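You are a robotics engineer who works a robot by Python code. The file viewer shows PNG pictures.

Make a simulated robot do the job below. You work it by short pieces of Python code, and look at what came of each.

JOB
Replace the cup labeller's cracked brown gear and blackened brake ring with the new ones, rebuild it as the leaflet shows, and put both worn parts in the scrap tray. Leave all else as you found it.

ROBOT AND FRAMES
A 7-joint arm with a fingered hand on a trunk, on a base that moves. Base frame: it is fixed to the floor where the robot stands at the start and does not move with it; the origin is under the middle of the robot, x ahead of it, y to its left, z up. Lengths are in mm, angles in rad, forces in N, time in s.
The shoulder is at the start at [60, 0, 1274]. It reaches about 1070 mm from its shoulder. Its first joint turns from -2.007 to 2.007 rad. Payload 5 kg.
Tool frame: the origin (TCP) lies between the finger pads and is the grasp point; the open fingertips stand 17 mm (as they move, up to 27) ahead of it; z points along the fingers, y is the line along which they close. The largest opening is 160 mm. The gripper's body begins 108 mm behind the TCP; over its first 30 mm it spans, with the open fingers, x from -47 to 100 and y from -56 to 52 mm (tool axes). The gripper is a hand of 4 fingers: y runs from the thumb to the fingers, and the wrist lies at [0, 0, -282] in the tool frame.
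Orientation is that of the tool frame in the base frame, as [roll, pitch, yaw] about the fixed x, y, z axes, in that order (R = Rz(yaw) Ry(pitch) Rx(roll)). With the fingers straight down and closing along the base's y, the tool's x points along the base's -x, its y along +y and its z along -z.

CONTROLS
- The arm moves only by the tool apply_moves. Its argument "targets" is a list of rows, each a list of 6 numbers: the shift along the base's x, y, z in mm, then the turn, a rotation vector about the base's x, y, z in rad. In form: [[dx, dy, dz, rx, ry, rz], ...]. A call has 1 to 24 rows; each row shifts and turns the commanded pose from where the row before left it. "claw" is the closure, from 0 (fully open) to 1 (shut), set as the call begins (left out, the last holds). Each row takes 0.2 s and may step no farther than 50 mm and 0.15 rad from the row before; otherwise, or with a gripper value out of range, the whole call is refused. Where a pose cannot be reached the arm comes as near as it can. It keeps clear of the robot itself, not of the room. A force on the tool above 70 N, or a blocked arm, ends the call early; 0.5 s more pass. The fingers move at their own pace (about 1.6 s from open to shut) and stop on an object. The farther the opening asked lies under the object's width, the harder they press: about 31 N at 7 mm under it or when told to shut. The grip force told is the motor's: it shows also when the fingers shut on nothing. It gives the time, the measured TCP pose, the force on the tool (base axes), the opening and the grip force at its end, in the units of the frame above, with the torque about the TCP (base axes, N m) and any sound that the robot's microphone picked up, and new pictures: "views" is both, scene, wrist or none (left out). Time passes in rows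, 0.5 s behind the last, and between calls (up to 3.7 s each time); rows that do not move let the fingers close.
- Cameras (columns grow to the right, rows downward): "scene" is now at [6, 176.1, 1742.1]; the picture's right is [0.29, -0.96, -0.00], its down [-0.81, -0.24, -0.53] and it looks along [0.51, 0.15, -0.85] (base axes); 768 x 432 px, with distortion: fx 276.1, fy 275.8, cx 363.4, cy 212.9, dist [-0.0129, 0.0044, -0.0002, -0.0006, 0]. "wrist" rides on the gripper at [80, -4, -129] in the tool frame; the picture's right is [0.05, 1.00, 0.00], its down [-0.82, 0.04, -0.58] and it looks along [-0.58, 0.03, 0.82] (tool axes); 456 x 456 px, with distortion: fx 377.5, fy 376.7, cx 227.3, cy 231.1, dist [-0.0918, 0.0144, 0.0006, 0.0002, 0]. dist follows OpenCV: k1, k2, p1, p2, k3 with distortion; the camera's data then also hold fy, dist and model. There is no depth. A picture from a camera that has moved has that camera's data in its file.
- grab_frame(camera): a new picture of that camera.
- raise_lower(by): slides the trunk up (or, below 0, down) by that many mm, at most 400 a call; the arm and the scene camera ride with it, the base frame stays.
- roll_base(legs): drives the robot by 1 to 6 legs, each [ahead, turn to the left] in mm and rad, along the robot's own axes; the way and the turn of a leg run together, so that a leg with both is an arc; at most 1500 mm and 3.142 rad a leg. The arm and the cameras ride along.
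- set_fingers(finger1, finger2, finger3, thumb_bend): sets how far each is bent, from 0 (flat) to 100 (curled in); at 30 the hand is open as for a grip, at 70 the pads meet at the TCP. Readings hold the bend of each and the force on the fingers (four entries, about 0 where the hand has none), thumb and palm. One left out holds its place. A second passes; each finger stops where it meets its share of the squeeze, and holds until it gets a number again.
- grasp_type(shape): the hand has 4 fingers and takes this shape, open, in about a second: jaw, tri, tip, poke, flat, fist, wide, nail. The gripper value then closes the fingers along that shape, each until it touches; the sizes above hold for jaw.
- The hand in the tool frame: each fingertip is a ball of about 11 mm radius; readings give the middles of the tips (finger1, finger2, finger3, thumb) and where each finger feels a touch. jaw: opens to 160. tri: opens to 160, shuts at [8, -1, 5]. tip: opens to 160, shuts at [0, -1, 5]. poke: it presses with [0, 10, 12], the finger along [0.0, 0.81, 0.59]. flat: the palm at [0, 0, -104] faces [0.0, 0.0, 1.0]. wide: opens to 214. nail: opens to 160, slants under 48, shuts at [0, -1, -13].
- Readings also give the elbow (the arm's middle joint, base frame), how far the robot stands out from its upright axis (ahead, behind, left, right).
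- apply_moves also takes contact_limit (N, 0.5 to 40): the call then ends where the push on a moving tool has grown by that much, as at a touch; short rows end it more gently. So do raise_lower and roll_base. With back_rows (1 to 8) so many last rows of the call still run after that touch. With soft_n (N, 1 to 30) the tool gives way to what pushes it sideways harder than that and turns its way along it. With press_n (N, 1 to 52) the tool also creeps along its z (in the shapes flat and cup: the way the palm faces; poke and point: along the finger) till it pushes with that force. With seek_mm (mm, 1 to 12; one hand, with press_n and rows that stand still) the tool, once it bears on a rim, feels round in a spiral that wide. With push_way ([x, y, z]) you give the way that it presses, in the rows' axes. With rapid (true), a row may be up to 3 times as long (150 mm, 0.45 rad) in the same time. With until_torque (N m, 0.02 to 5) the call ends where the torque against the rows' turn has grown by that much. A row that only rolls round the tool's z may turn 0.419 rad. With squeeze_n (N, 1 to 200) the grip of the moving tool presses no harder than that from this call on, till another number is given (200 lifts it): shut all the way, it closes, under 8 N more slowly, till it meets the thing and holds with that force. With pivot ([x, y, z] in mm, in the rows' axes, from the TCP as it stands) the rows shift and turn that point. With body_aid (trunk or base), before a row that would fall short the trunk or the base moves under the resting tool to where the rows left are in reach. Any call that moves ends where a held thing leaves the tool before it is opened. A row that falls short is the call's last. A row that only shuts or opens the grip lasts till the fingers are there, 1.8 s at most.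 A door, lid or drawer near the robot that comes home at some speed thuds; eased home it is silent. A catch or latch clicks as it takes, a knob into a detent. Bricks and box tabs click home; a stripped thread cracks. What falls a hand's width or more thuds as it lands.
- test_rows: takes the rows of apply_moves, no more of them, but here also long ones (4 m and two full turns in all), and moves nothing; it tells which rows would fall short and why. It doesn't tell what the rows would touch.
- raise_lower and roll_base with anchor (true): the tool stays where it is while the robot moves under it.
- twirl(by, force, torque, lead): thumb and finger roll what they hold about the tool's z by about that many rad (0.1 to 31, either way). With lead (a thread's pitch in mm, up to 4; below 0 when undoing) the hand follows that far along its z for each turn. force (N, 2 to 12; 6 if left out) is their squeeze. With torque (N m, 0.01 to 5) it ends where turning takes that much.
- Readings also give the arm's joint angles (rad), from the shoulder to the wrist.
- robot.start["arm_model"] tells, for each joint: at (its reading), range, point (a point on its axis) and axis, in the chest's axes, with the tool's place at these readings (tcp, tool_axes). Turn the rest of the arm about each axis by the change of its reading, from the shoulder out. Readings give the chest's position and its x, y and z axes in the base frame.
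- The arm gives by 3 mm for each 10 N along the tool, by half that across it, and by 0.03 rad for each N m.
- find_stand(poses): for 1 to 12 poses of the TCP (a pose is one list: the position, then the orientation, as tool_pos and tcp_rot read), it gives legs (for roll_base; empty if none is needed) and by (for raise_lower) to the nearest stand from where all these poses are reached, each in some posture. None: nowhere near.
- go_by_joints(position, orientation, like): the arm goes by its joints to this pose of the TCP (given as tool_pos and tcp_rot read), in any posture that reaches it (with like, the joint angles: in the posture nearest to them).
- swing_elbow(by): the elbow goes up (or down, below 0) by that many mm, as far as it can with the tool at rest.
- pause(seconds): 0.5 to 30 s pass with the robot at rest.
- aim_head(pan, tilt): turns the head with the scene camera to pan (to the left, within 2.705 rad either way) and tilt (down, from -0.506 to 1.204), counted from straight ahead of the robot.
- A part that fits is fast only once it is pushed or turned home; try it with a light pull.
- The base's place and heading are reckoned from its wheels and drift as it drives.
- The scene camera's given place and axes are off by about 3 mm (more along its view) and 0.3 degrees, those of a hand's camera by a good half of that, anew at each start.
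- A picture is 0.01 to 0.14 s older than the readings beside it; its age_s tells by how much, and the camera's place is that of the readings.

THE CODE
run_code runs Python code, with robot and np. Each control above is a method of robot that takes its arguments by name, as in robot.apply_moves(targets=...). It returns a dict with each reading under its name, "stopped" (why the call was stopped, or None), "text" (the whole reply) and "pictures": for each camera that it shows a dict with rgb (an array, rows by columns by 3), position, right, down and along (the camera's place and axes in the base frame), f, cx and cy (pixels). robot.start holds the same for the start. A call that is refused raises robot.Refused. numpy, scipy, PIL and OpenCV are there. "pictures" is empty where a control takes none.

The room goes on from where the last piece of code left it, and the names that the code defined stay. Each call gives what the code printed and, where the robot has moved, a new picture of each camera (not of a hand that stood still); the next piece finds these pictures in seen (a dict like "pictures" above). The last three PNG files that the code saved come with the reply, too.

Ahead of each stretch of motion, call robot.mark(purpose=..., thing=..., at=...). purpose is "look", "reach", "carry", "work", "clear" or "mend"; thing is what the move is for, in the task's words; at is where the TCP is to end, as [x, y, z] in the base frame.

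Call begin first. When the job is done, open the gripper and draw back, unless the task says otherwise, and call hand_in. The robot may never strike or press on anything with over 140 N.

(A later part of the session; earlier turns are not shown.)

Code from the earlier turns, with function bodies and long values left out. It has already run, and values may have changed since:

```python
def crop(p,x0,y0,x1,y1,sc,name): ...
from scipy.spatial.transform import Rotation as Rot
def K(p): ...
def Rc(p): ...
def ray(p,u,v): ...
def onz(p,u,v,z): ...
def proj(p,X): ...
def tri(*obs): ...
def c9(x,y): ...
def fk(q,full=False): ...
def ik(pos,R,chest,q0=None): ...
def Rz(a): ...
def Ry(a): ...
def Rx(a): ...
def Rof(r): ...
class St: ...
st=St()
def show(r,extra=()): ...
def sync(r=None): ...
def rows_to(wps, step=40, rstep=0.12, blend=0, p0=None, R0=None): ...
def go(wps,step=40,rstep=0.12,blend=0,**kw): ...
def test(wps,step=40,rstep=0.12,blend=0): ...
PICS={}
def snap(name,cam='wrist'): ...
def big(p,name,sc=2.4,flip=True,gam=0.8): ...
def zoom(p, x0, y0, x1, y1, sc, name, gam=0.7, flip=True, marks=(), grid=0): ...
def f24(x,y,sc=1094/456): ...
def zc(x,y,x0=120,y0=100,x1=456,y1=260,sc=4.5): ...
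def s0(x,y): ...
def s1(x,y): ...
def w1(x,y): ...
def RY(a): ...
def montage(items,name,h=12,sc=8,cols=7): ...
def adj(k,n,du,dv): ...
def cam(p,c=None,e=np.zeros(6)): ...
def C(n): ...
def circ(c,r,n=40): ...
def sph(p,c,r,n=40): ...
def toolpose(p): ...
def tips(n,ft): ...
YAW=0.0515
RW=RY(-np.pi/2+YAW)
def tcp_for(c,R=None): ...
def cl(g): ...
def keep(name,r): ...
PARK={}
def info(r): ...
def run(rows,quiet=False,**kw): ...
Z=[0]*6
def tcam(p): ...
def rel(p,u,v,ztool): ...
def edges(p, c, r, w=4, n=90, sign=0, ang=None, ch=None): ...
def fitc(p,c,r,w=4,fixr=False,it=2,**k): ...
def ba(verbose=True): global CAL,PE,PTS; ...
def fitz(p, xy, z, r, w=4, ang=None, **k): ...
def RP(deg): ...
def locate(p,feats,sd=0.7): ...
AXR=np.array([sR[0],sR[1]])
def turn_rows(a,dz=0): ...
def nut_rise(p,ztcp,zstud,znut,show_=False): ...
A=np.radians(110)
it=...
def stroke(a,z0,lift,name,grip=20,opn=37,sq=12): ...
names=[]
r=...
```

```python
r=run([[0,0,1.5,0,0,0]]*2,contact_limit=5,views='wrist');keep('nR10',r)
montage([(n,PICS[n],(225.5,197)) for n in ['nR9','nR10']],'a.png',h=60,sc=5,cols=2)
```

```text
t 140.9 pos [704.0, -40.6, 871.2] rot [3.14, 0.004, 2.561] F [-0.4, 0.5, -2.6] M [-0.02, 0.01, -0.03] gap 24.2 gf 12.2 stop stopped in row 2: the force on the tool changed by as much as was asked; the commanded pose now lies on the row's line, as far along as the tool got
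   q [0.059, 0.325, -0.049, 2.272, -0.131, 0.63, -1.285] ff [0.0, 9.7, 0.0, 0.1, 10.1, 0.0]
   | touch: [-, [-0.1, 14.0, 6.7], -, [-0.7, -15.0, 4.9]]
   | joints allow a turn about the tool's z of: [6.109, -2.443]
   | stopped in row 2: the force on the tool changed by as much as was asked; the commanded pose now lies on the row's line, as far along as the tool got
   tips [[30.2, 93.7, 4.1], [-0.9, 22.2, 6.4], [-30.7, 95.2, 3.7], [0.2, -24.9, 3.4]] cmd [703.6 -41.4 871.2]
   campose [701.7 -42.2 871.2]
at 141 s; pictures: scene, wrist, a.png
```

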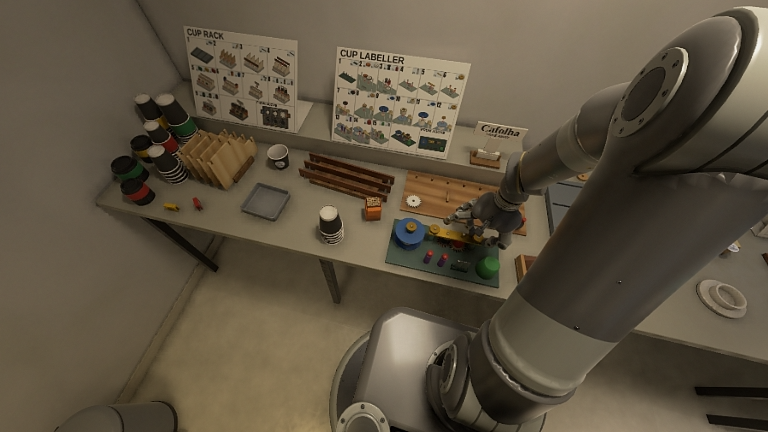

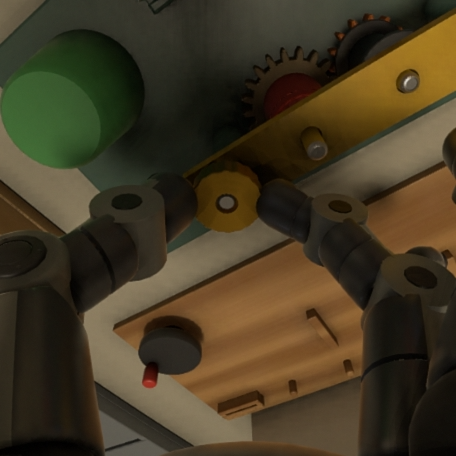

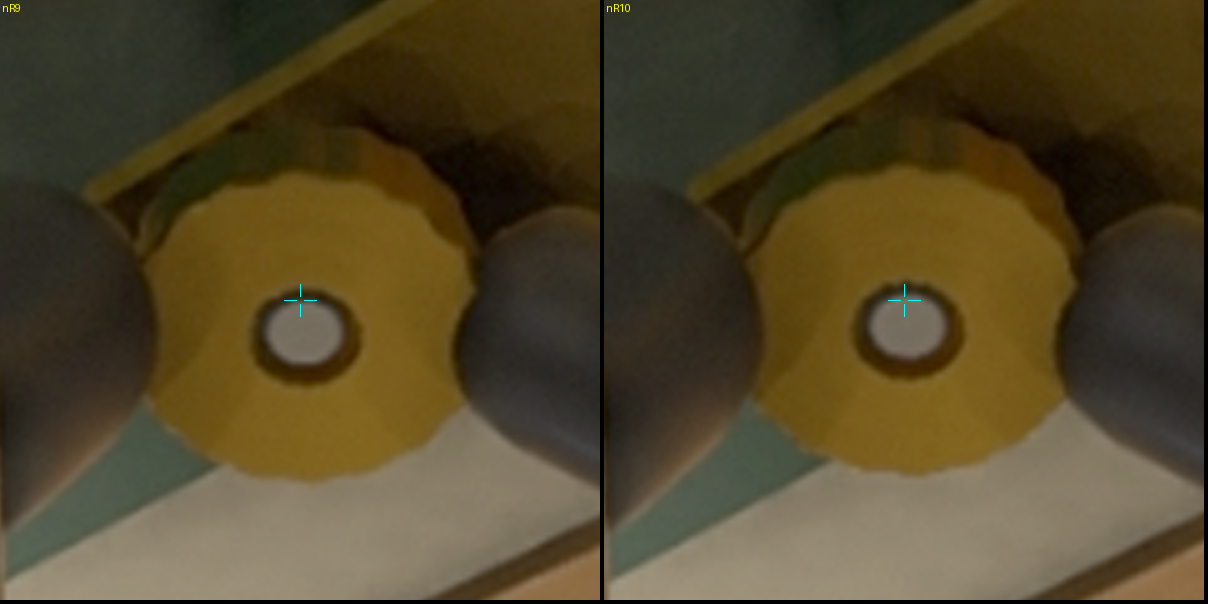

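```python
def stroke(a,z0,lift,name,grip=20,opn=37,sq=12):
    r=run([Z]+turn_rows(-a,z0-st.p[2]),claw=cl(opn),quiet=True)
    if r['stopped']: show(r);return r
    r=run([Z]+turn_rows(a,lift),claw=cl(grip),squeeze_n=sq,views='wrist',quiet=True);keep(name,r)
    print(name,'t',r['time_s'],st.m.round(1),r['force'],r['moment'],r['finger_gap'],r['finger forces'][1],[l for l in r['text'].split('\n') if l.startswith(('touch','heard'))],r['stopped'])
    return r
names=[]
for i in range(11,15):
    r=stroke(A,869.3,2.6,'nR%d'%i);names.append('nR%d'%i)
    if r['stopped'] or r['force'][2]>-1.2: break
montage([(n,PICS[n],(225.5,197)) for n in ['nR9']+names],'a.png',h=48,sc=5,cols=3)
```

```text
nR11 t 145.7 [703.5 -41.2 871.1] [-2.5, -0.9, -3.4] [-0.02, 0.04, -0.05] 26.1 8.3 ['touch: [-, [0.7, 14.6, 6.3], -, [-0.8, -15.5, 4.4]]'] None
nR12 t 150.8 [703.7 -41.7 871.7] [-2.7, -0.6, -3.5] [0.01, 0.03, -0.03] 26.9 8.6 ['touch: [-, [-1.5, 15.1, 5.5], -, [1.4, -15.6, 4.1]]'] None
nR13 t 156.2 [703.4 -40.7 869.7] [0.0, -0.3, -2.2] [-0.03, -0.03, -0.03] 25.6 9.4 ['touch: [-, [0.2, 13.7, 5.7], -, [-0.3, -14.5, 3.6]]'] None
nR14 t 160.8 [703.9 -41.3 870.1] [1.9, -0.5, -4.6] [0.04, -0.07, 0.0] 27.0 10.0 ['touch: [-, [1.6, 15.0, 6.7], -, [-0.4, -14.9, 4.7]]'] None
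at 161 s; pictures: scene, wrist, a.png
```

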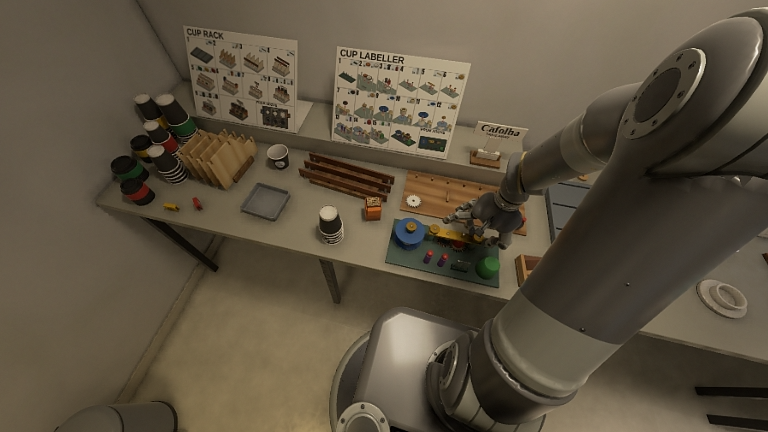

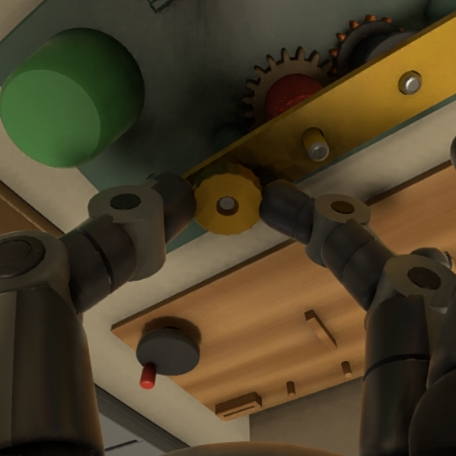

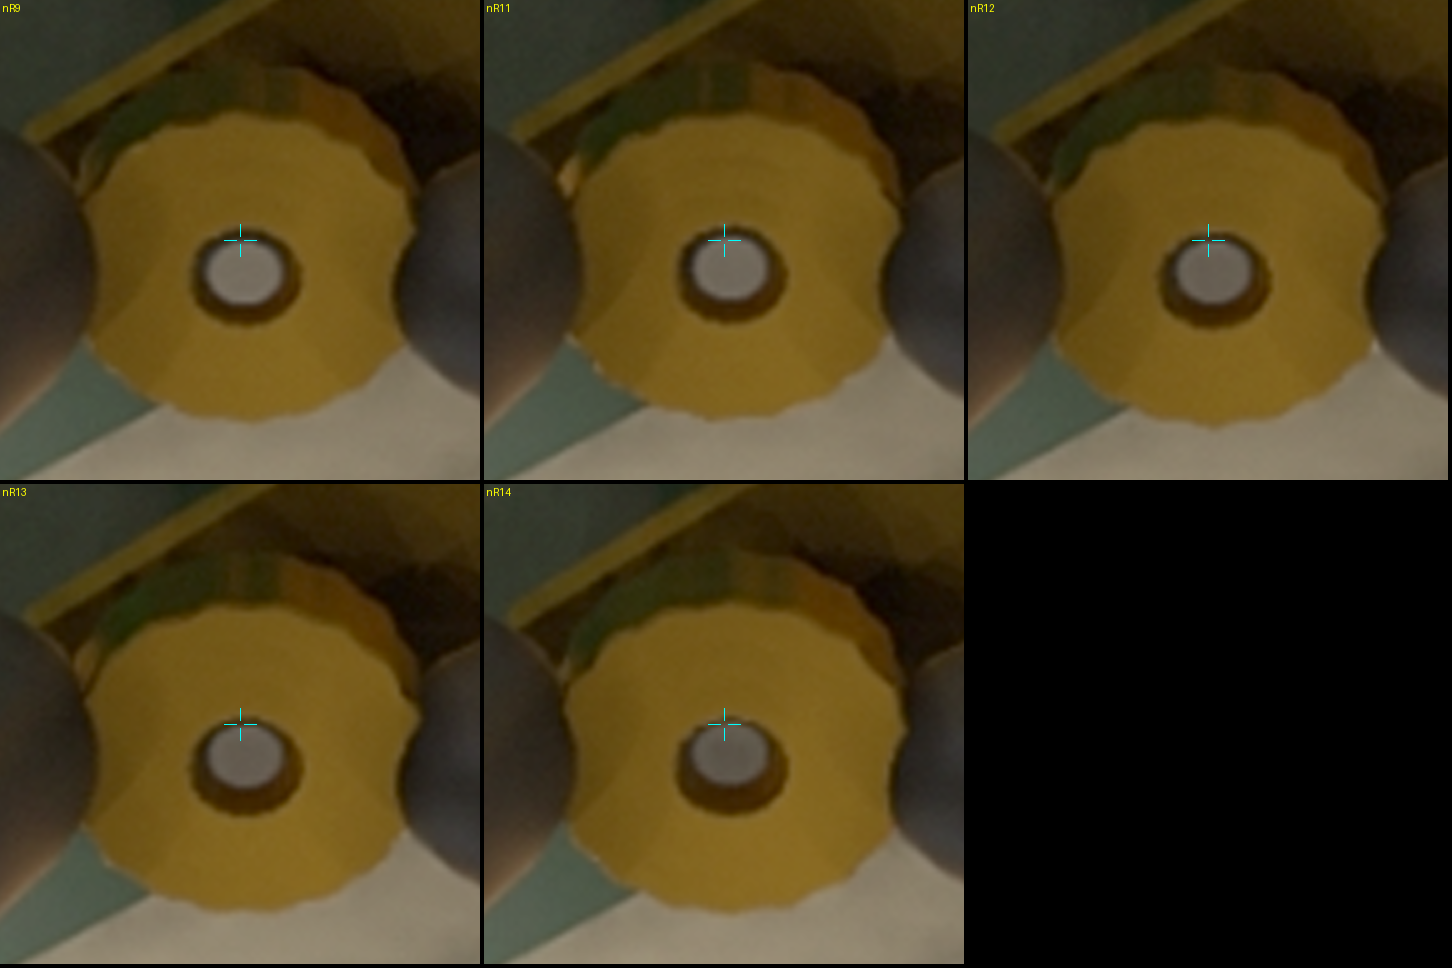

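```python
FT=np.array([0,75.7,6.3]);GSP=130
def spin_tcp(ax,ztop,rad,th,R,dz=0):
    return np.array([ax[0]+rad*np.cos(th),ax[1]+rad*np.sin(th),ztop+10+dz])-R@FT
T=spin_tcp(AXR,866.5,11,YAW,RW,4)
robot.mark(purpose="reach",thing="right nut",at=T.tolist())
r=run([Z],claw=cl(40),quiet=True)
r=go([(st.p+[0,0,22],RP(45)),(T+[0,0,8],RW),(T,RW)],step=22,rstep=0.14,blend=10,claw=cl(GSP),views='wrist');p=keep('sp0',r)
c=cam(p)
zoom(c,256,100,456,300,5,'a.png',flip=False,grid=20,gam=.6,marks=[proj(c,circ([*AXR,866.5],15)),sph(c,toolpose(p)[0]+RW@np.array(r['fingertips'][1]),10)])
```

```text
t 164.8 pos [638.5, -44.4, 888.1] rot [3.138, 0.002, 1.616] F [-0.1, 0.3, -0.1] M [-0.01, -0.04, 0.02] gap 130.4 gf 0.1 stop None
   q [-0.016, 0.164, -0.157, 2.454, -0.105, 0.604, -0.382] ff [0.0, 0.1, 0.0, 0.0, 0.0, 0.0]
   | joints allow a turn about the tool's z of: [5.411, -2.793]
   tips [[29.9, 115.5, -6.8], [-0.4, 75.2, 6.4], [-29.7, 124.7, -14.6], [0.3, -76.2, 3.5]] cmd [639.  -44.7 886.8]
   campose [639.4 -45.1 887.4]
at 165 s; pictures: scene, wrist, a.png
```

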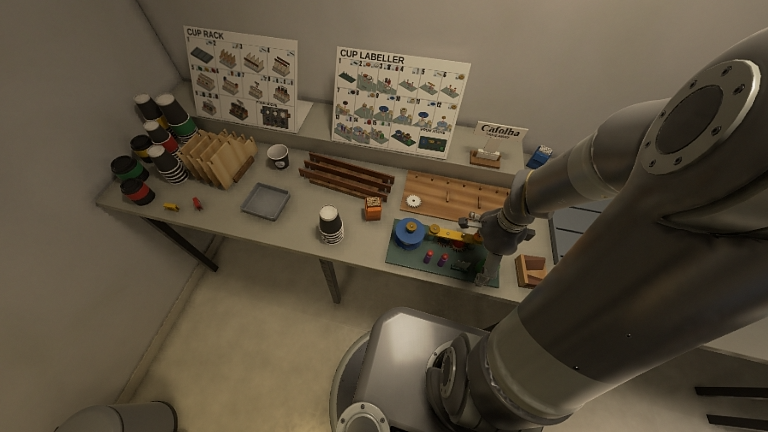

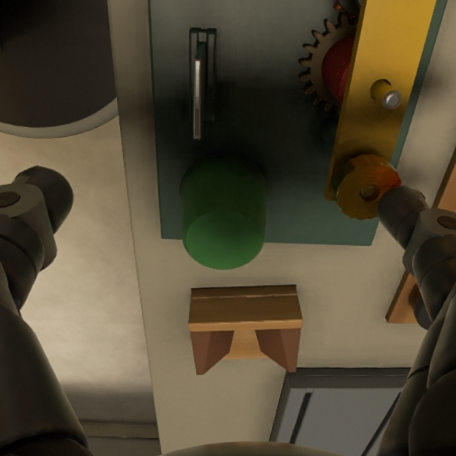

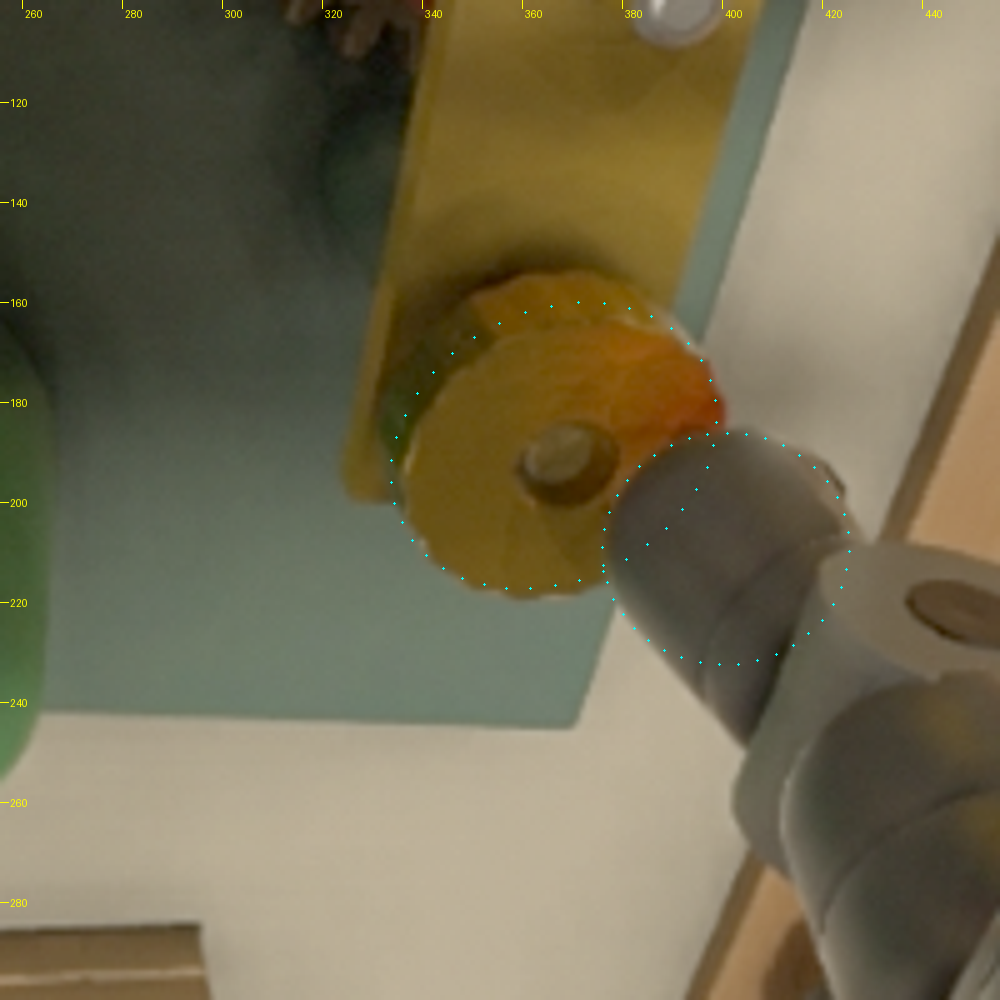

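```python
def orbit_rows(th0,turns,rad=11,n=8,dz=0):
    m=int(round(abs(turns)*n));th=th0+np.sign(turns)*np.arange(m+1)*2*np.pi/n
    d=np.diff(np.c_[rad*np.cos(th),rad*np.sin(th)],axis=0)
    return [[float(a),float(b),dz/m,0,0,0] for a,b in d]
robot.mark(purpose="work",thing="right nut",at=(st.p+[0,0,-2]).tolist())
r=run([[0,-0.4,-1,0,0,0],Z,Z,Z],press_n=4,views='wrist');keep('sp1',r)
r=run(orbit_rows(YAW,2),press_n=4,contact_limit=15,views='wrist');p=keep('sp2',r)
montage([(n,PICS[n],(380,195)) for n in ['sp1','sp2']],'a.png',h=60,sc=5,cols=2)
```

```text
t 165.8 pos [639.2, -44.5, 881.4] rot [3.133, 0.001, 1.618] F [-0.1, 0.0, 2.5] M [0.02, -0.17, -0.04] gap 130.5 gf 0.1 stop None
   q [-0.014, 0.176, -0.154, 2.457, -0.093, 0.579, -0.384] ff [0.0, 2.8, 0.0, 0.1, 0.0, 0.0]
   | mean force: [0.11, -0.01, 0.47]
   | touch: [-, [0.1, 75.8, 14.9], -, -]
   | joints allow a turn about the tool's z of: [5.411, -2.793]
   tips [[29.9, 115.5, -6.8], [-0.4, 75.2, 6.4], [-29.7, 124.7, -14.6], [0.3, -76.2, 3.5]] cmd [639.  -45.1 881.7]
   campose [638.6 -43.4 882.1]
t 170.1 pos [634.6, -34.9, 882.2] rot [3.118, 0.002, 1.627] F [12.7, 0.4, -0.6] M [-0.01, -0.08, 0.07] gap 132.5 gf 0.1 stop stopped in row 12: the force on the tool changed by as much as was asked; the commanded pose now lies on the row's line, as far along as the tool got
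   q [-0.024, 0.159, -0.145, 2.487, -0.08, 0.546, -0.367] ff [0.1, 15.1, 0.0, 0.0, 0.0, 0.0]
   | touch: [-, [-5.0, 80.8, 17.6], -, -]
   | joints allow a turn about the tool's z of: [5.236, -2.793]
   | stopped in row 12: the force on the tool changed by as much as was asked; the commanded pose now lies on the row's line, as far along as the tool got
   tips [[29.9, 115.5, -6.8], [0.3, 76.3, 6.1], [-29.7, 124.7, -14.6], [0.1, -78.2, 3.7]] cmd [639.  -45.1 881.8]
   campose [635.2 -34.8 881.4]
at 170 s; pictures: scene, wrist, a.png
```

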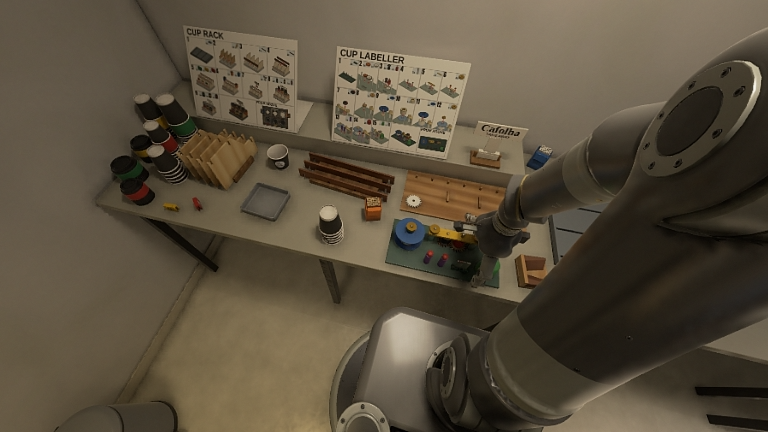

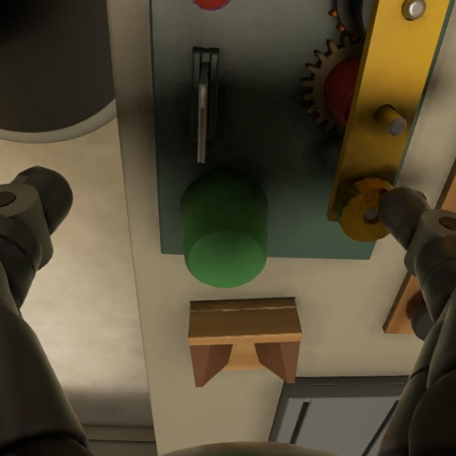

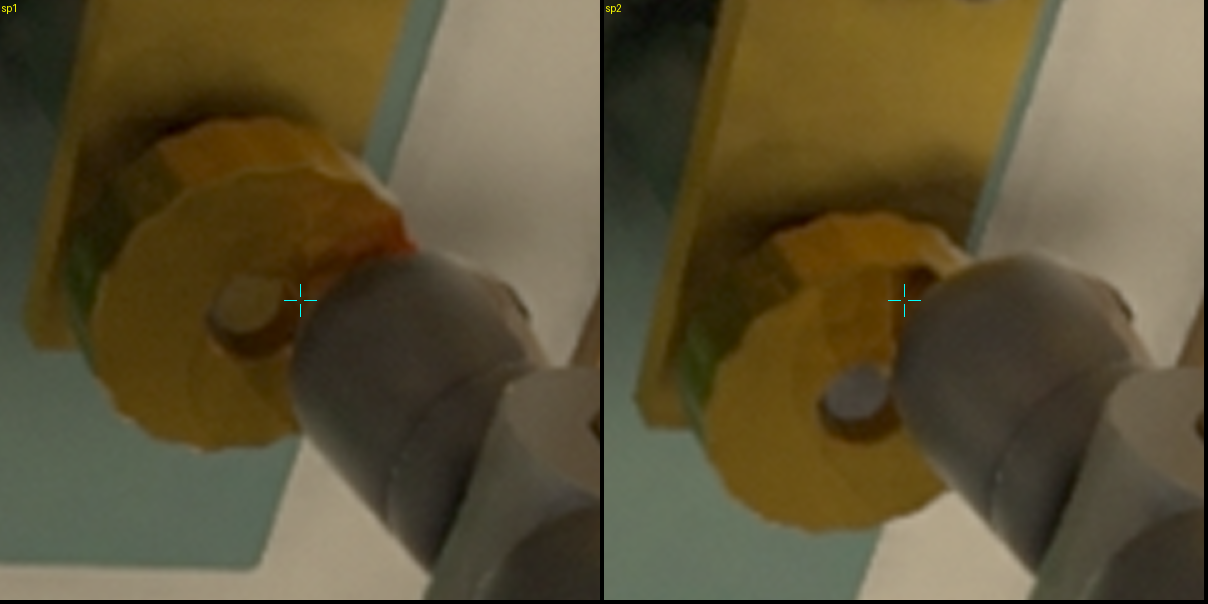

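```python
st.p=np.array([633.0,-35.0,881.8])
robot.mark(purpose="mend",thing="right nut",at=[703.6,-41.4,873])
r=go([(st.p+[4,0,16],RW),([*AXR,897],RP(-40)),([*AXR,886],RP(-58))],step=22,rstep=0.14,blend=8,claw=cl(40),views='wrist');p=keep('nR15',r)
zoom(cam(p),60,40,330,260,4.5,'a.png',flip=False,grid=20,gam=.6,marks=[proj(cam(p),circ([*AXR,867],15))]+[proj(cam(p),PTS[k]) for k in('studR','shaft','studM','pBR')])
```

```text
t 172.4 pos [700.1, -43.6, 885.4] rot [3.125, 0.001, 0.61] F [0.3, -0.9, 0.3] M [0.02, -0.01, -0.01] gap 101.4 gf 0.0 stop None
   q [-0.182, 0.295, -0.305, 2.285, -0.035, 0.661, 0.565] ff [0.0, 0.1, 0.1, 0.1, 0.0, 0.0]
   | joints allow a turn about the tool's z of: [4.189, -4.363]
   tips [[30.8, 123.2, -12.8], [0.0, 59.6, 7.6], [-30.2, 123.2, -13.3], [-0.8, -55.4, 4.7]] cmd [703.6 -41.4 886. ]
   campose [701.  -42.2 883.6]
at 173 s; pictures: scene, wrist, a.png
```

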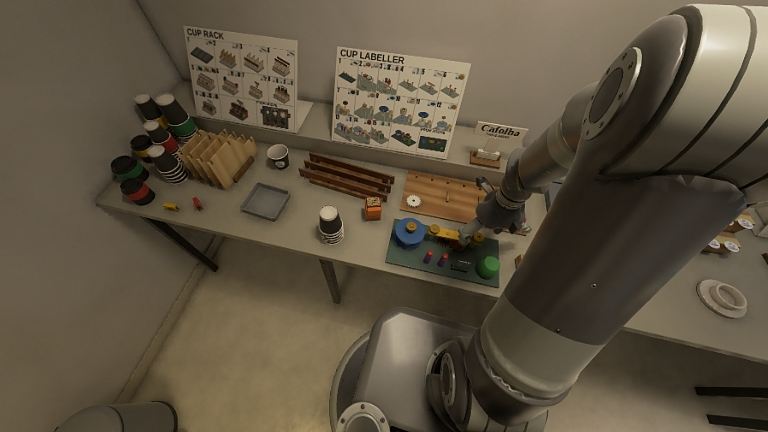

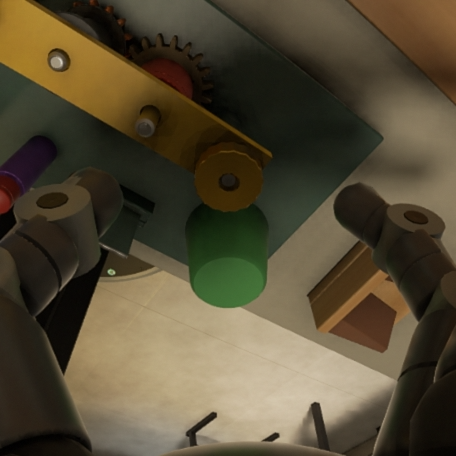

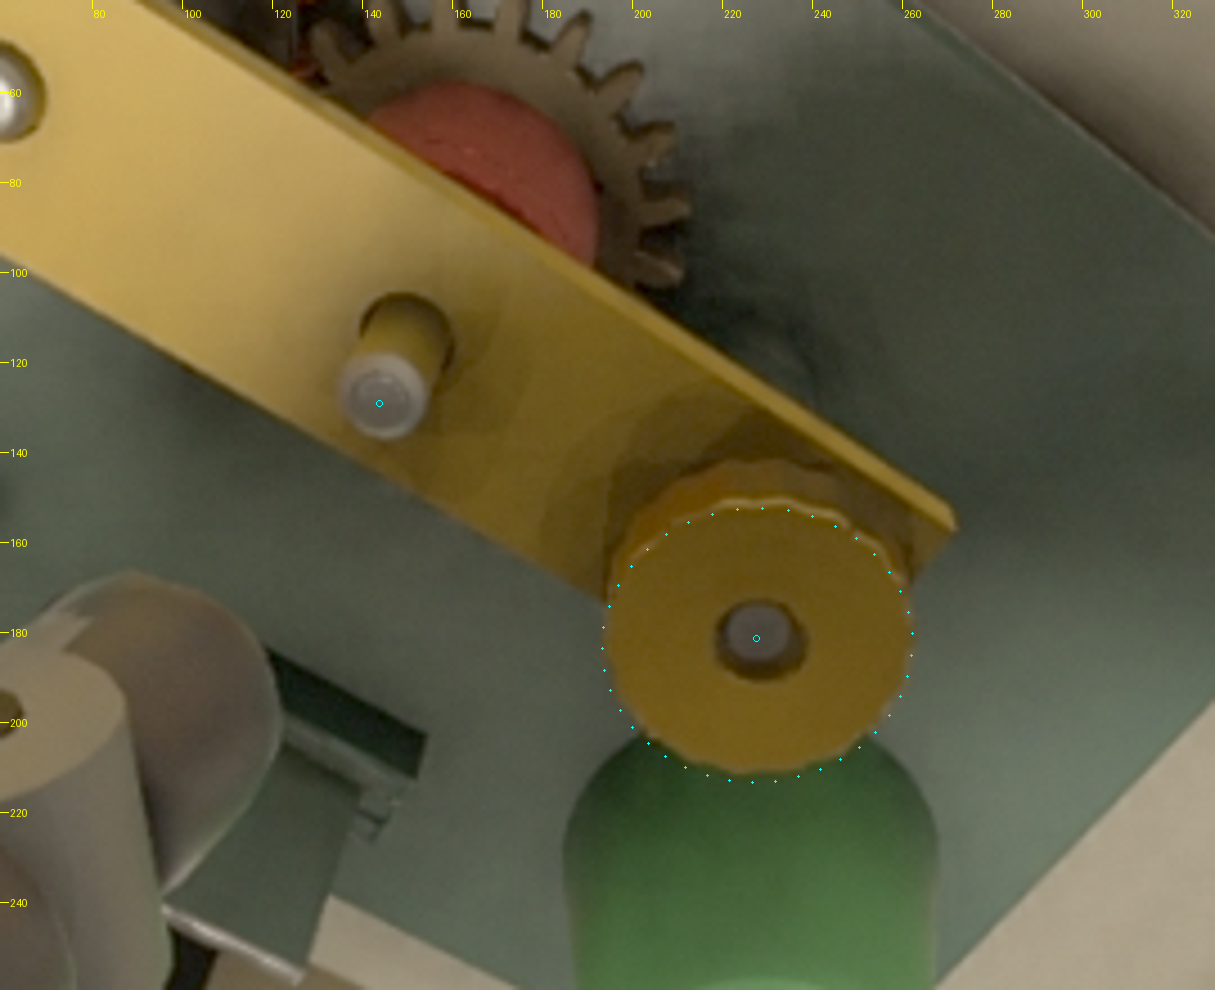

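```python
c,tp,res=locate(p,{'studR':(228,180),'shaft':(144,128.5),'studM':(58.5,61),'pBR':(383,137.5)});print(tp,res)
st.p=(2*tp+np.array(r['tool_pos']))/3;st.R=Rot.from_matrix([toolpose(p)[1],Rof(r)]).mean().as_matrix()
r=go([([*AXR,878],RP(-58)),([*AXR,870.5],RP(-58))],step=5,claw=cl(37),views='wrist');keep('nR16',r)
```

```text
[700.63 -42.19 884.58] [ 0.3 -0.5  0.8 -1.2 -2.5  1.  -0.2  1.4]
t 174.6 pos [701.9, -40.2, 868.3] rot [-3.141, -0.003, 0.611] F [0.1, 0.5, 0.5] M [0.04, 0.02, 0.03] gap 37.7 gf 0.1 stop None
   q [-0.152, 0.339, -0.281, 2.274, 0.017, 0.634, 0.529] ff [0.0, 0.0, 0.1, 0.1, 0.0, 0.0]
   | joints allow a turn about the tool's z of: [4.189, -4.363]
   tips [[29.6, 123.9, -13.9], [-0.2, 29.6, 5.2], [-29.7, 124.2, -15.5], [-0.8, -32.1, 3.4]] cmd [703.6 -41.4 870.5]
   campose [703.5 -40.7 868.9]
at 175 s; pictures: scene, wrist
```

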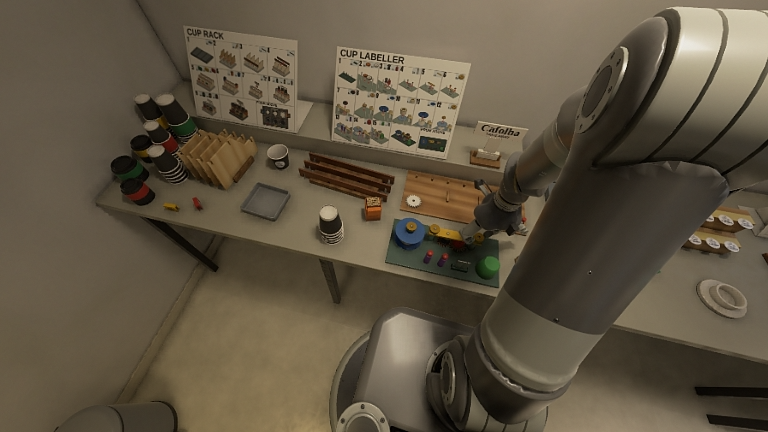

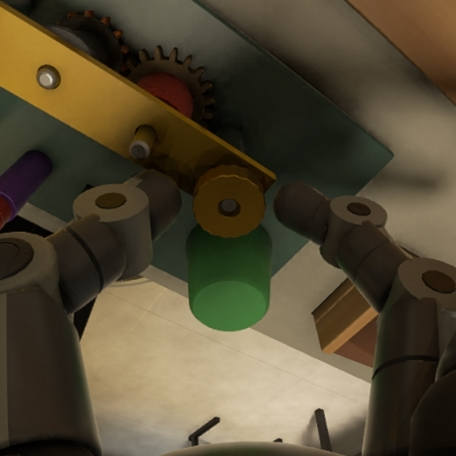

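```python
c,tp,res=locate(PICS['nR16'],{'studR':(228.5,205.5),'shaft':(138.3,150.2),'studM':(48,77),'pBR':(394.5,154.5)});print(tp,res)
st.p=st.p+0.7*((2*tp+np.array(r['tool_pos']))/3-st.p);print(st.p)
A=np.radians(117)
def stroke(a,z0,lift,name,ax,first=False,grip=20,opn=37,sq=12):
    d=np.r_[ax,z0]-st.p
    if first:
        if np.linalg.norm(d)>0.3: run([[*map(float,d),0,0,0]],quiet=True)
    else:
        n=len(turn_rows(a));r=run([Z]+[[*map(float,d/n),0,0,-a/n]]*n,claw=cl(opn),quiet=True)
        if r['stopped']: show(r);return r
    r=run([Z]+turn_rows(a,lift),claw=cl(grip),squeeze_n=sq,views='wrist',quiet=True);keep(name,r)
    print(name,'t',r['time_s'],st.p.round(1),st.m.round(1),r['force'],r['moment'][2],r['finger_gap'],r['finger forces'][1],[l for l in r['text'].split('\n') if l.startswith(('touch','heard'))],r['stopped'])
    return r
robot.mark(purpose="work",thing="right nut",at=[703.6,-41.4,878])
ntop=866.5;names=[]
for i in range(17,26):
    r=stroke(A,ntop+3.2,3.0,'nR%d'%i,AXR,first=(i==17));names.append('nR%d'%i);ntop+=0.4
    if r['stopped'] or r['force'][2]>-1.8: break
montage([(n,PICS[n],(225.5,197)) for n in names],'a.png',h=48,sc=3.5,cols=4) if False else montage([(n,PICS[n],(225.5,197)) for n in names],'a.png',h=48,sc=3,cols=5)
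```

```text
[703.1  -40.39 868.45] [ 0.5 -1.   0.5 -0.7 -3.9  2.1 -0.2  0.8]
[702.97 -40.64 869.03]
nR17 t 177.3 [703.6 -41.4 872.7] [703.8 -41.4 871.4] [-0.2, -0.2, -3.7] -0.03 25.9 9.1 ['touch: [-, [-1.1, 14.8, 6.0], -, [1.0, -14.7, 3.7]]'] None
nR18 t 182.1 [703.6 -41.4 873.1] [704.6 -41.5 873.6] [-0.2, 1.6, -1.0] -0.01 26.0 10.5 ['touch: [-, [-0.2, 15.0, 5.7], -, [-0.1, -15.2, 3.2]]'] None
at 182 s; pictures: scene, wrist, a.png
```

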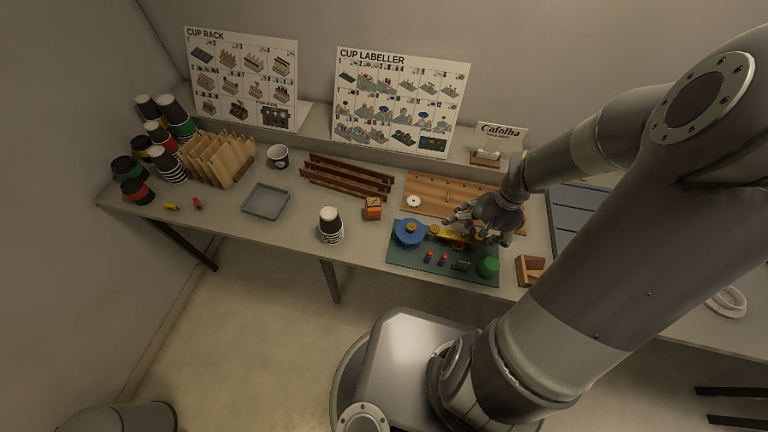

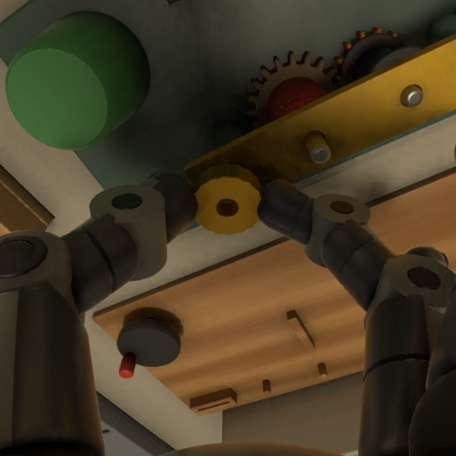

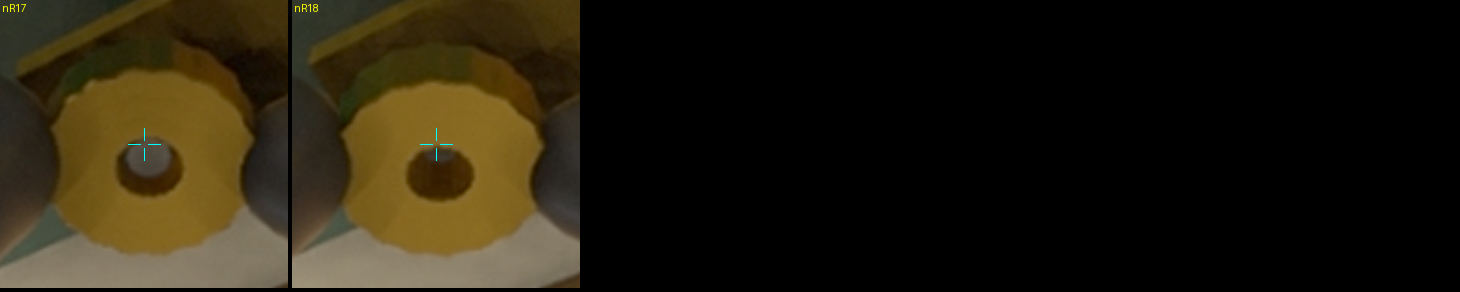

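```python
robot.mark(purpose="carry",thing="right nut",at=[818.7,-108,805])
r=run([[0,0,4,0,0,0]]*3,contact_limit=6,views='wrist');keep('nR19',r)
if not r['stopped']:
    T=np.array([818.7,-108,812.])
    r=go([(st.p+[0,0,22],RP(52)),([818.7,-108,890],RW),(T,RW)],step=25,rstep=0.14,blend=30,views='wrist');keep('nR20',r)
    r=run([[0,0,-1.5,0,0,0]]*8,contact_limit=2.5,views='wrist');p=keep('nR21',r)
    montage([(n,PICS[n],(225.5,200)) for n in ['nR19','nR20','nR21']],'a.png',h=75,sc=3,cols=3)
```

```text
t 183.2 pos [705.1, -42.1, 886.0] rot [3.139, 0.004, 2.65] F [0.2, -0.2, -0.3] M [0.0, 0.0, 0.02] gap 26.0 gf 12.3 stop None
   q [0.278, 0.293, 0.187, 2.265, -0.271, 0.677, -1.276] ff [0.0, 10.4, 0.0, 0.1, 10.5, 0.0]
   | touch: [-, [0.3, 13.8, 5.6], -, [0.2, -14.4, 3.1]]
   | joints allow a turn about the tool's z of: [6.283, -2.269]
   tips [[30.1, 98.0, 4.4], [1.0, 21.6, 6.4], [-29.8, 94.3, 5.1], [-0.6, -25.9, 3.5]] cmd [703.6 -41.4 885.1]
   campose [704.9 -42.7 886.4]
t 185.8 pos [819.5, -107.9, 814.1] rot [3.138, -0.002, 1.621] F [0.0, -0.4, -0.9] M [0.0, 0.02, -0.01] gap 26.0 gf 12.2 stop None
   q [0.182, 0.658, -0.033, 1.88, -0.138, 0.698, -0.475] ff [0.0, 10.5, 0.0, 0.0, 10.3, 0.0]
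   | touch: [-, [-0.1, 13.6, 5.8], -, [0.1, -15.1, 3.9]]
   | joints allow a turn about the tool's z of: [4.887, -3.142]
   tips [[30.1, 98.0, 4.4], [1.0, 21.6, 6.4], [-29.8, 94.3, 5.1], [-0.6, -25.9, 3.5]] cmd [ 818.7 -108.   812. ]
   campose [ 819.1 -107.4  812.9]
t 187.7 pos [818.2, -107.7, 804.9] rot [3.136, -0.002, 1.622] F [-0.7, -0.4, 0.8] M [0.04, -0.01, -0.01] gap 25.9 gf 12.3 stop stopped in row 7: the force on the tool changed by as much as was asked; the commanded pose now lies on the row's line, as far along as the tool got
   q [0.185, 0.67, -0.031, 1.881, -0.133, 0.679, -0.471] ff [0.1, 12.0, 0.1, 0.0, 11.1, 0.0]
   | touch: [-, [0.1, 14.6, 7.0], -, [-0.6, -15.1, 4.4]]
   | joints allow a turn about the tool's z of: [4.887, -3.142]
   | stopped in row 7: the force on the tool changed by as much as was asked; the commanded pose now lies on the row's line, as far along as the tool got
   tips [[30.1, 98.0, 4.4], [-0.8, 21.8, 5.2], [-29.8, 94.3, 5.1], [-0.6, -25.9, 3.5]] cmd [ 818.7 -108.   805.3]
   campose [ 819.2 -108.3  805.6]
at 188 s; pictures: scene, wrist, a.png
```

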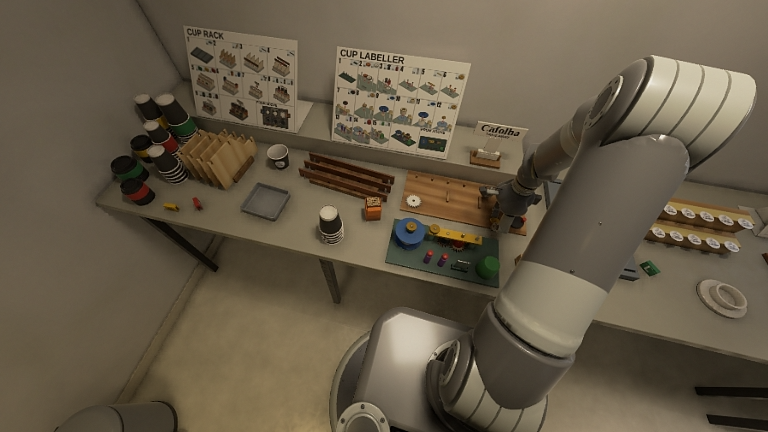

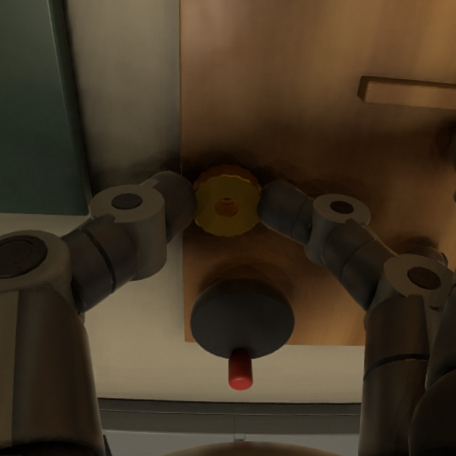

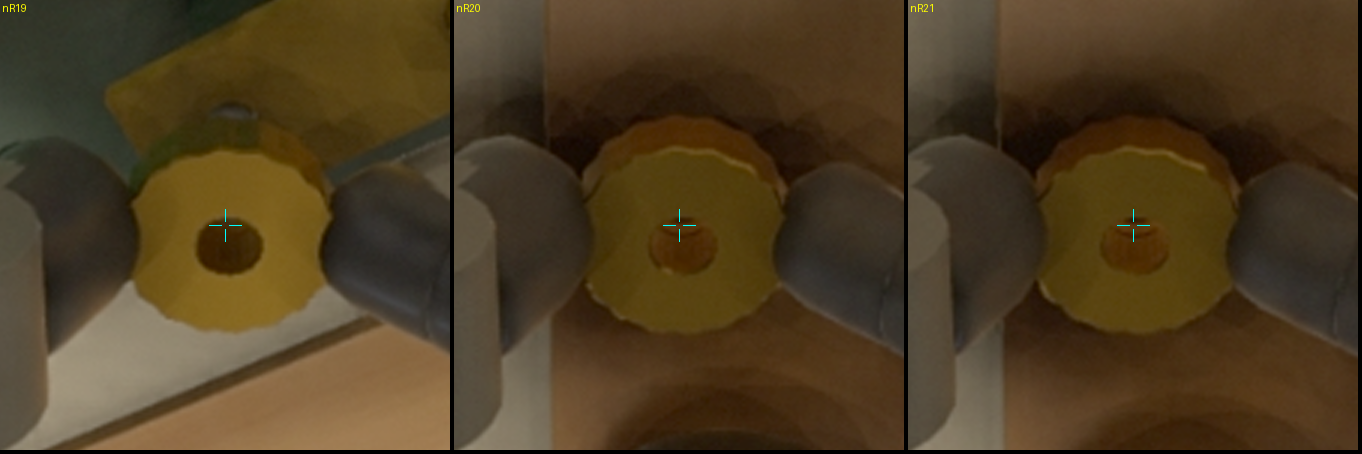

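```python
PARK['nutR']=st.p.copy()
for n,ang in(('lab0',np.r_[200:380:4]),('lab1',np.r_[-60:40:3]),('lab2',np.r_[205:335:3])):
    for z in (842,846,850):
        print(n,z,fitc(C(n),[678,153.5,z],44,w=7,ang=ang))
c=C('lab0');ax=[678.3,153.5]
zoom(c,320,100,456,250,7,'a.png',flip=False,gam=.55,grid=20,marks=[proj(c,circ([*ax,z],rr)) for z,rr in((845,44),(803,44),(872,15),(860,15))])
c=C('lab2')
zoom(c,90,0,280,100,7,'b.png',flip=False,gam=.55,grid=20,marks=[proj(c,circ([*ax,z],rr)) for z,rr in((845,44),(872,15))])
c=C('lab1')
zoom(c,0,0,190,100,7,'c.png',flip=False,gam=.55,grid=20,marks=[proj(c,circ([*ax,z],rr)) for z,rr in((845,44),(803,44),(872,15))])
```

```text
lab0 842 (array([680.98, 156.74, 842.  ]), np.float64(45.18), 0.2, 45)
lab0 846 (array([679.  , 154.36, 846.  ]), np.float64(44.44), 0.18, 45)
lab0 850 (array([677.  , 152.09, 850.  ]), np.float64(43.77), 0.18, 45)
lab1 842 (array([675.46, 153.75, 842.  ]), np.float64(47.56), 0.16, 34)
lab1 846 (array([676.46, 154.81, 846.  ]), np.float64(46.61), 0.17, 34)
lab1 850 (array([677.2 , 155.99, 850.  ]), np.float64(45.86), 0.18, 34)
lab2 842 (array([678.19, 153.68, 842.  ]), np.float64(45.27), 0.23, 44)
lab2 846 (array([678.57, 153.86, 846.  ]), np.float64(44.48), 0.19, 44)
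lab2 850 (array([678.97, 154.05, 850.  ]), np.float64(43.66), 0.24, 44)
at 188 s; pictures: a.png, b.png, c.png
```

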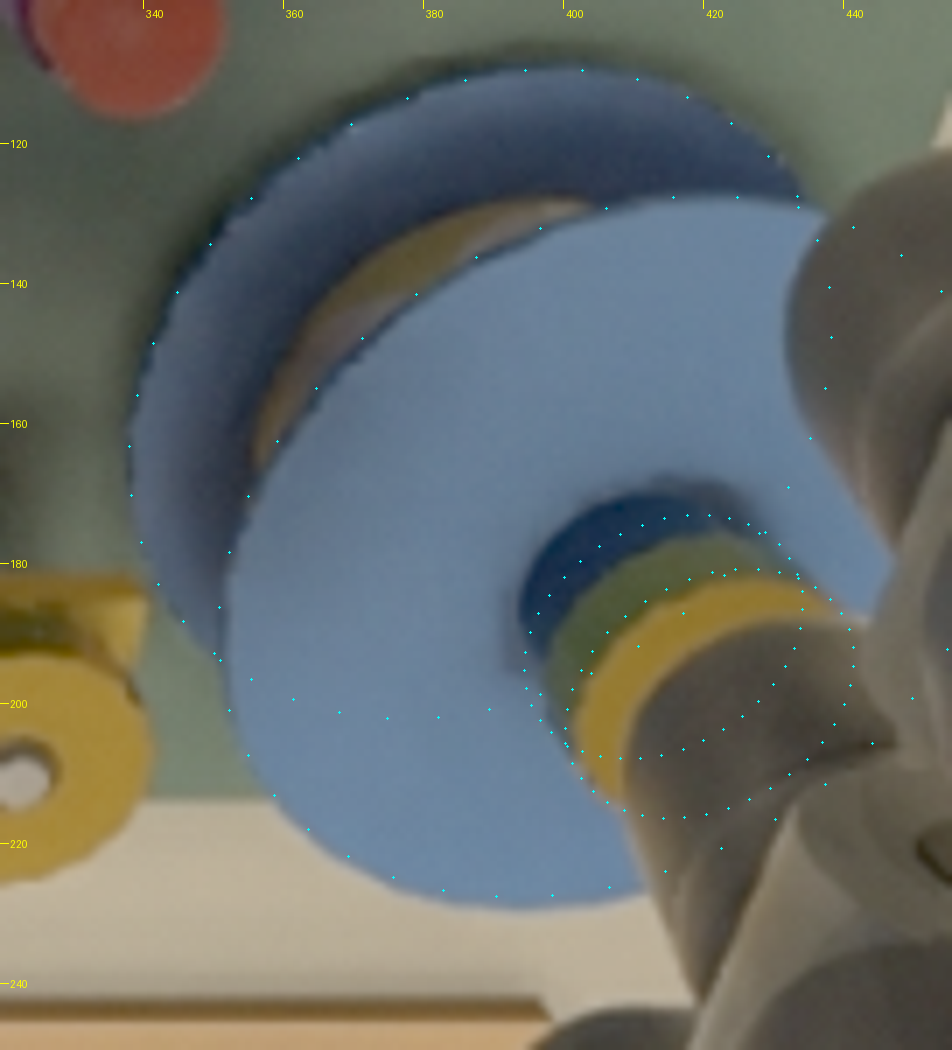

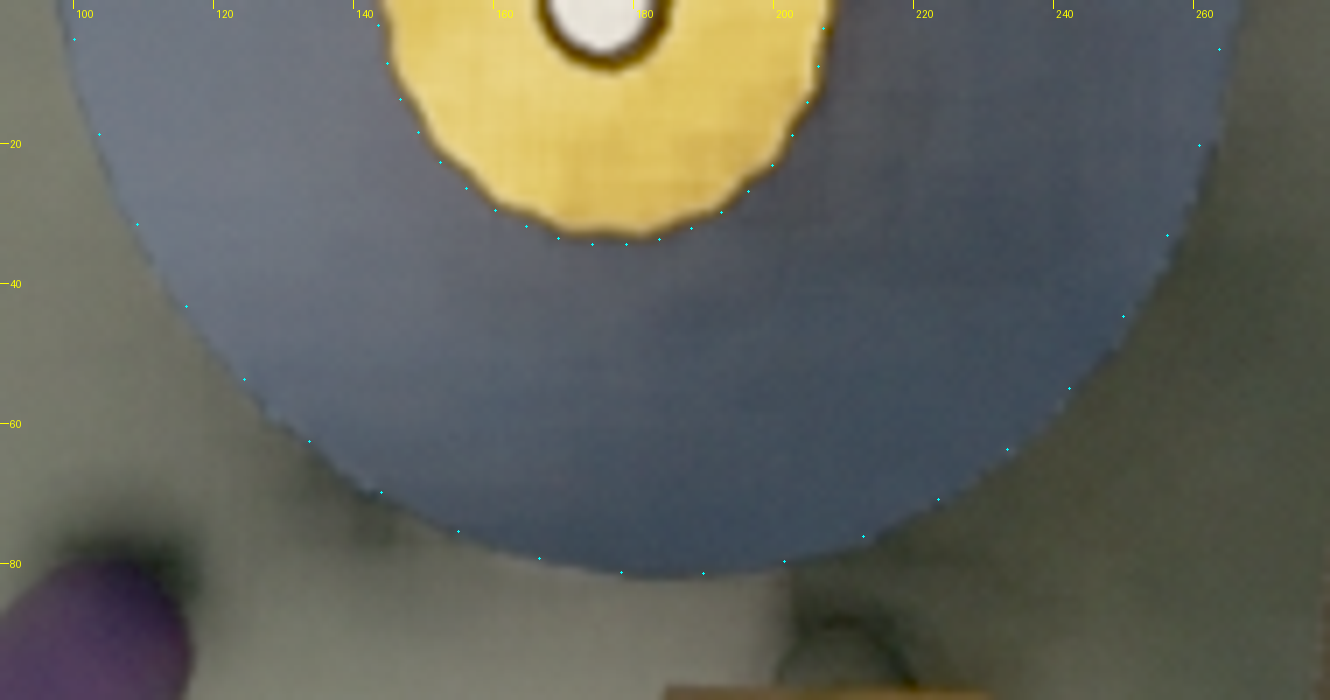

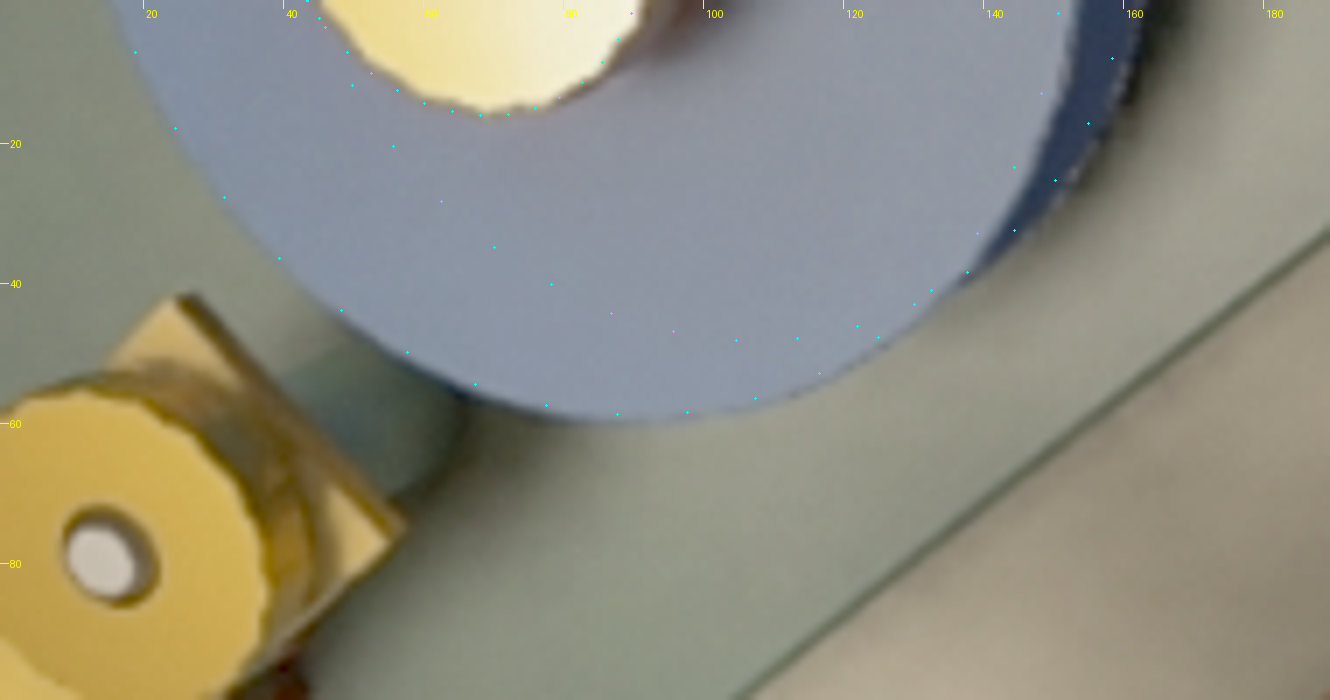

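```python
AXL=PTS['studL'][:2].copy();AXS=np.array([678.8,154.2])
robot.mark(purpose="clear",thing="right nut",at=[818.7,-108,850])
r=run([Z,[0,0,1,0,0,0]],claw=cl(40),quiet=True)
r=go([(st.p+[0,0,40],RW)],step=20,views='wrist');keep('nR22',r)
robot.mark(purpose="reach",thing="left nut",at=[*AXL,866])
r=go([([800,-80,900],RW),([*AXL,915],RP(-40)),([*AXL,888],RP(-40))],step=32,rstep=0.14,blend=25,views='wrist');p=keep('nL0',r)
zoom(cam(p),100,60,340,300,4.5,'a.png',flip=False,grid=20,gam=.6,marks=[proj(cam(p),circ([*AXL,861.3],15))]+[proj(cam(p),PTS[k]) for k in('studR','shaft','studM','studL','brL','brLb')])
zoom(cam(PICS['nR22']),130,90,330,300,3,'b.png',flip=False,grid=20,gam=.6)
```

```text
t 190.3 pos [820.1, -108.3, 845.7] rot [3.135, -0.002, 1.623] F [-0.2, -1.0, -0.1] M [0.01, 0.0, 0.0] gap 40.6 gf 0.1 stop None
   q [0.18, 0.592, -0.037, 1.885, -0.161, 0.768, -0.492] ff [0.0, 0.1, 0.0, 0.0, 0.0, 0.0]
   | joints allow a turn about the tool's z of: [5.061, -3.142]
   tips [[30.0, 122.8, -12.9], [0.6, 30.8, 7.2], [-29.9, 121.5, -10.8], [0.2, -32.5, 4.1]] cmd [ 818.7 -108.   846.3]
   campose [ 819.2 -107.3  846. ]
t 192.8 pos [697.7, 84.6, 888.6] rot [3.139, 0.002, 0.925] F [-0.4, 0.3, 0.1] M [-0.01, 0.02, -0.01] gap 40.4 gf 0.1 stop None
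   q [-0.321, 0.286, -0.113, 2.264, -0.127, 0.688, 0.639] ff [0.1, 0.0, 0.1, 0.0, 0.0, 0.0]
   | joints allow a turn about the tool's z of: [4.189, -4.363]
   tips [[30.0, 122.8, -12.9], [0.6, 30.8, 7.2], [-29.9, 121.5, -10.8], [0.2, -32.5, 4.1]] cmd [697.   85.5 888. ]
   campose [698.   86.1 888.3]
at 193 s; pictures: scene, wrist, a.png, b.png
```

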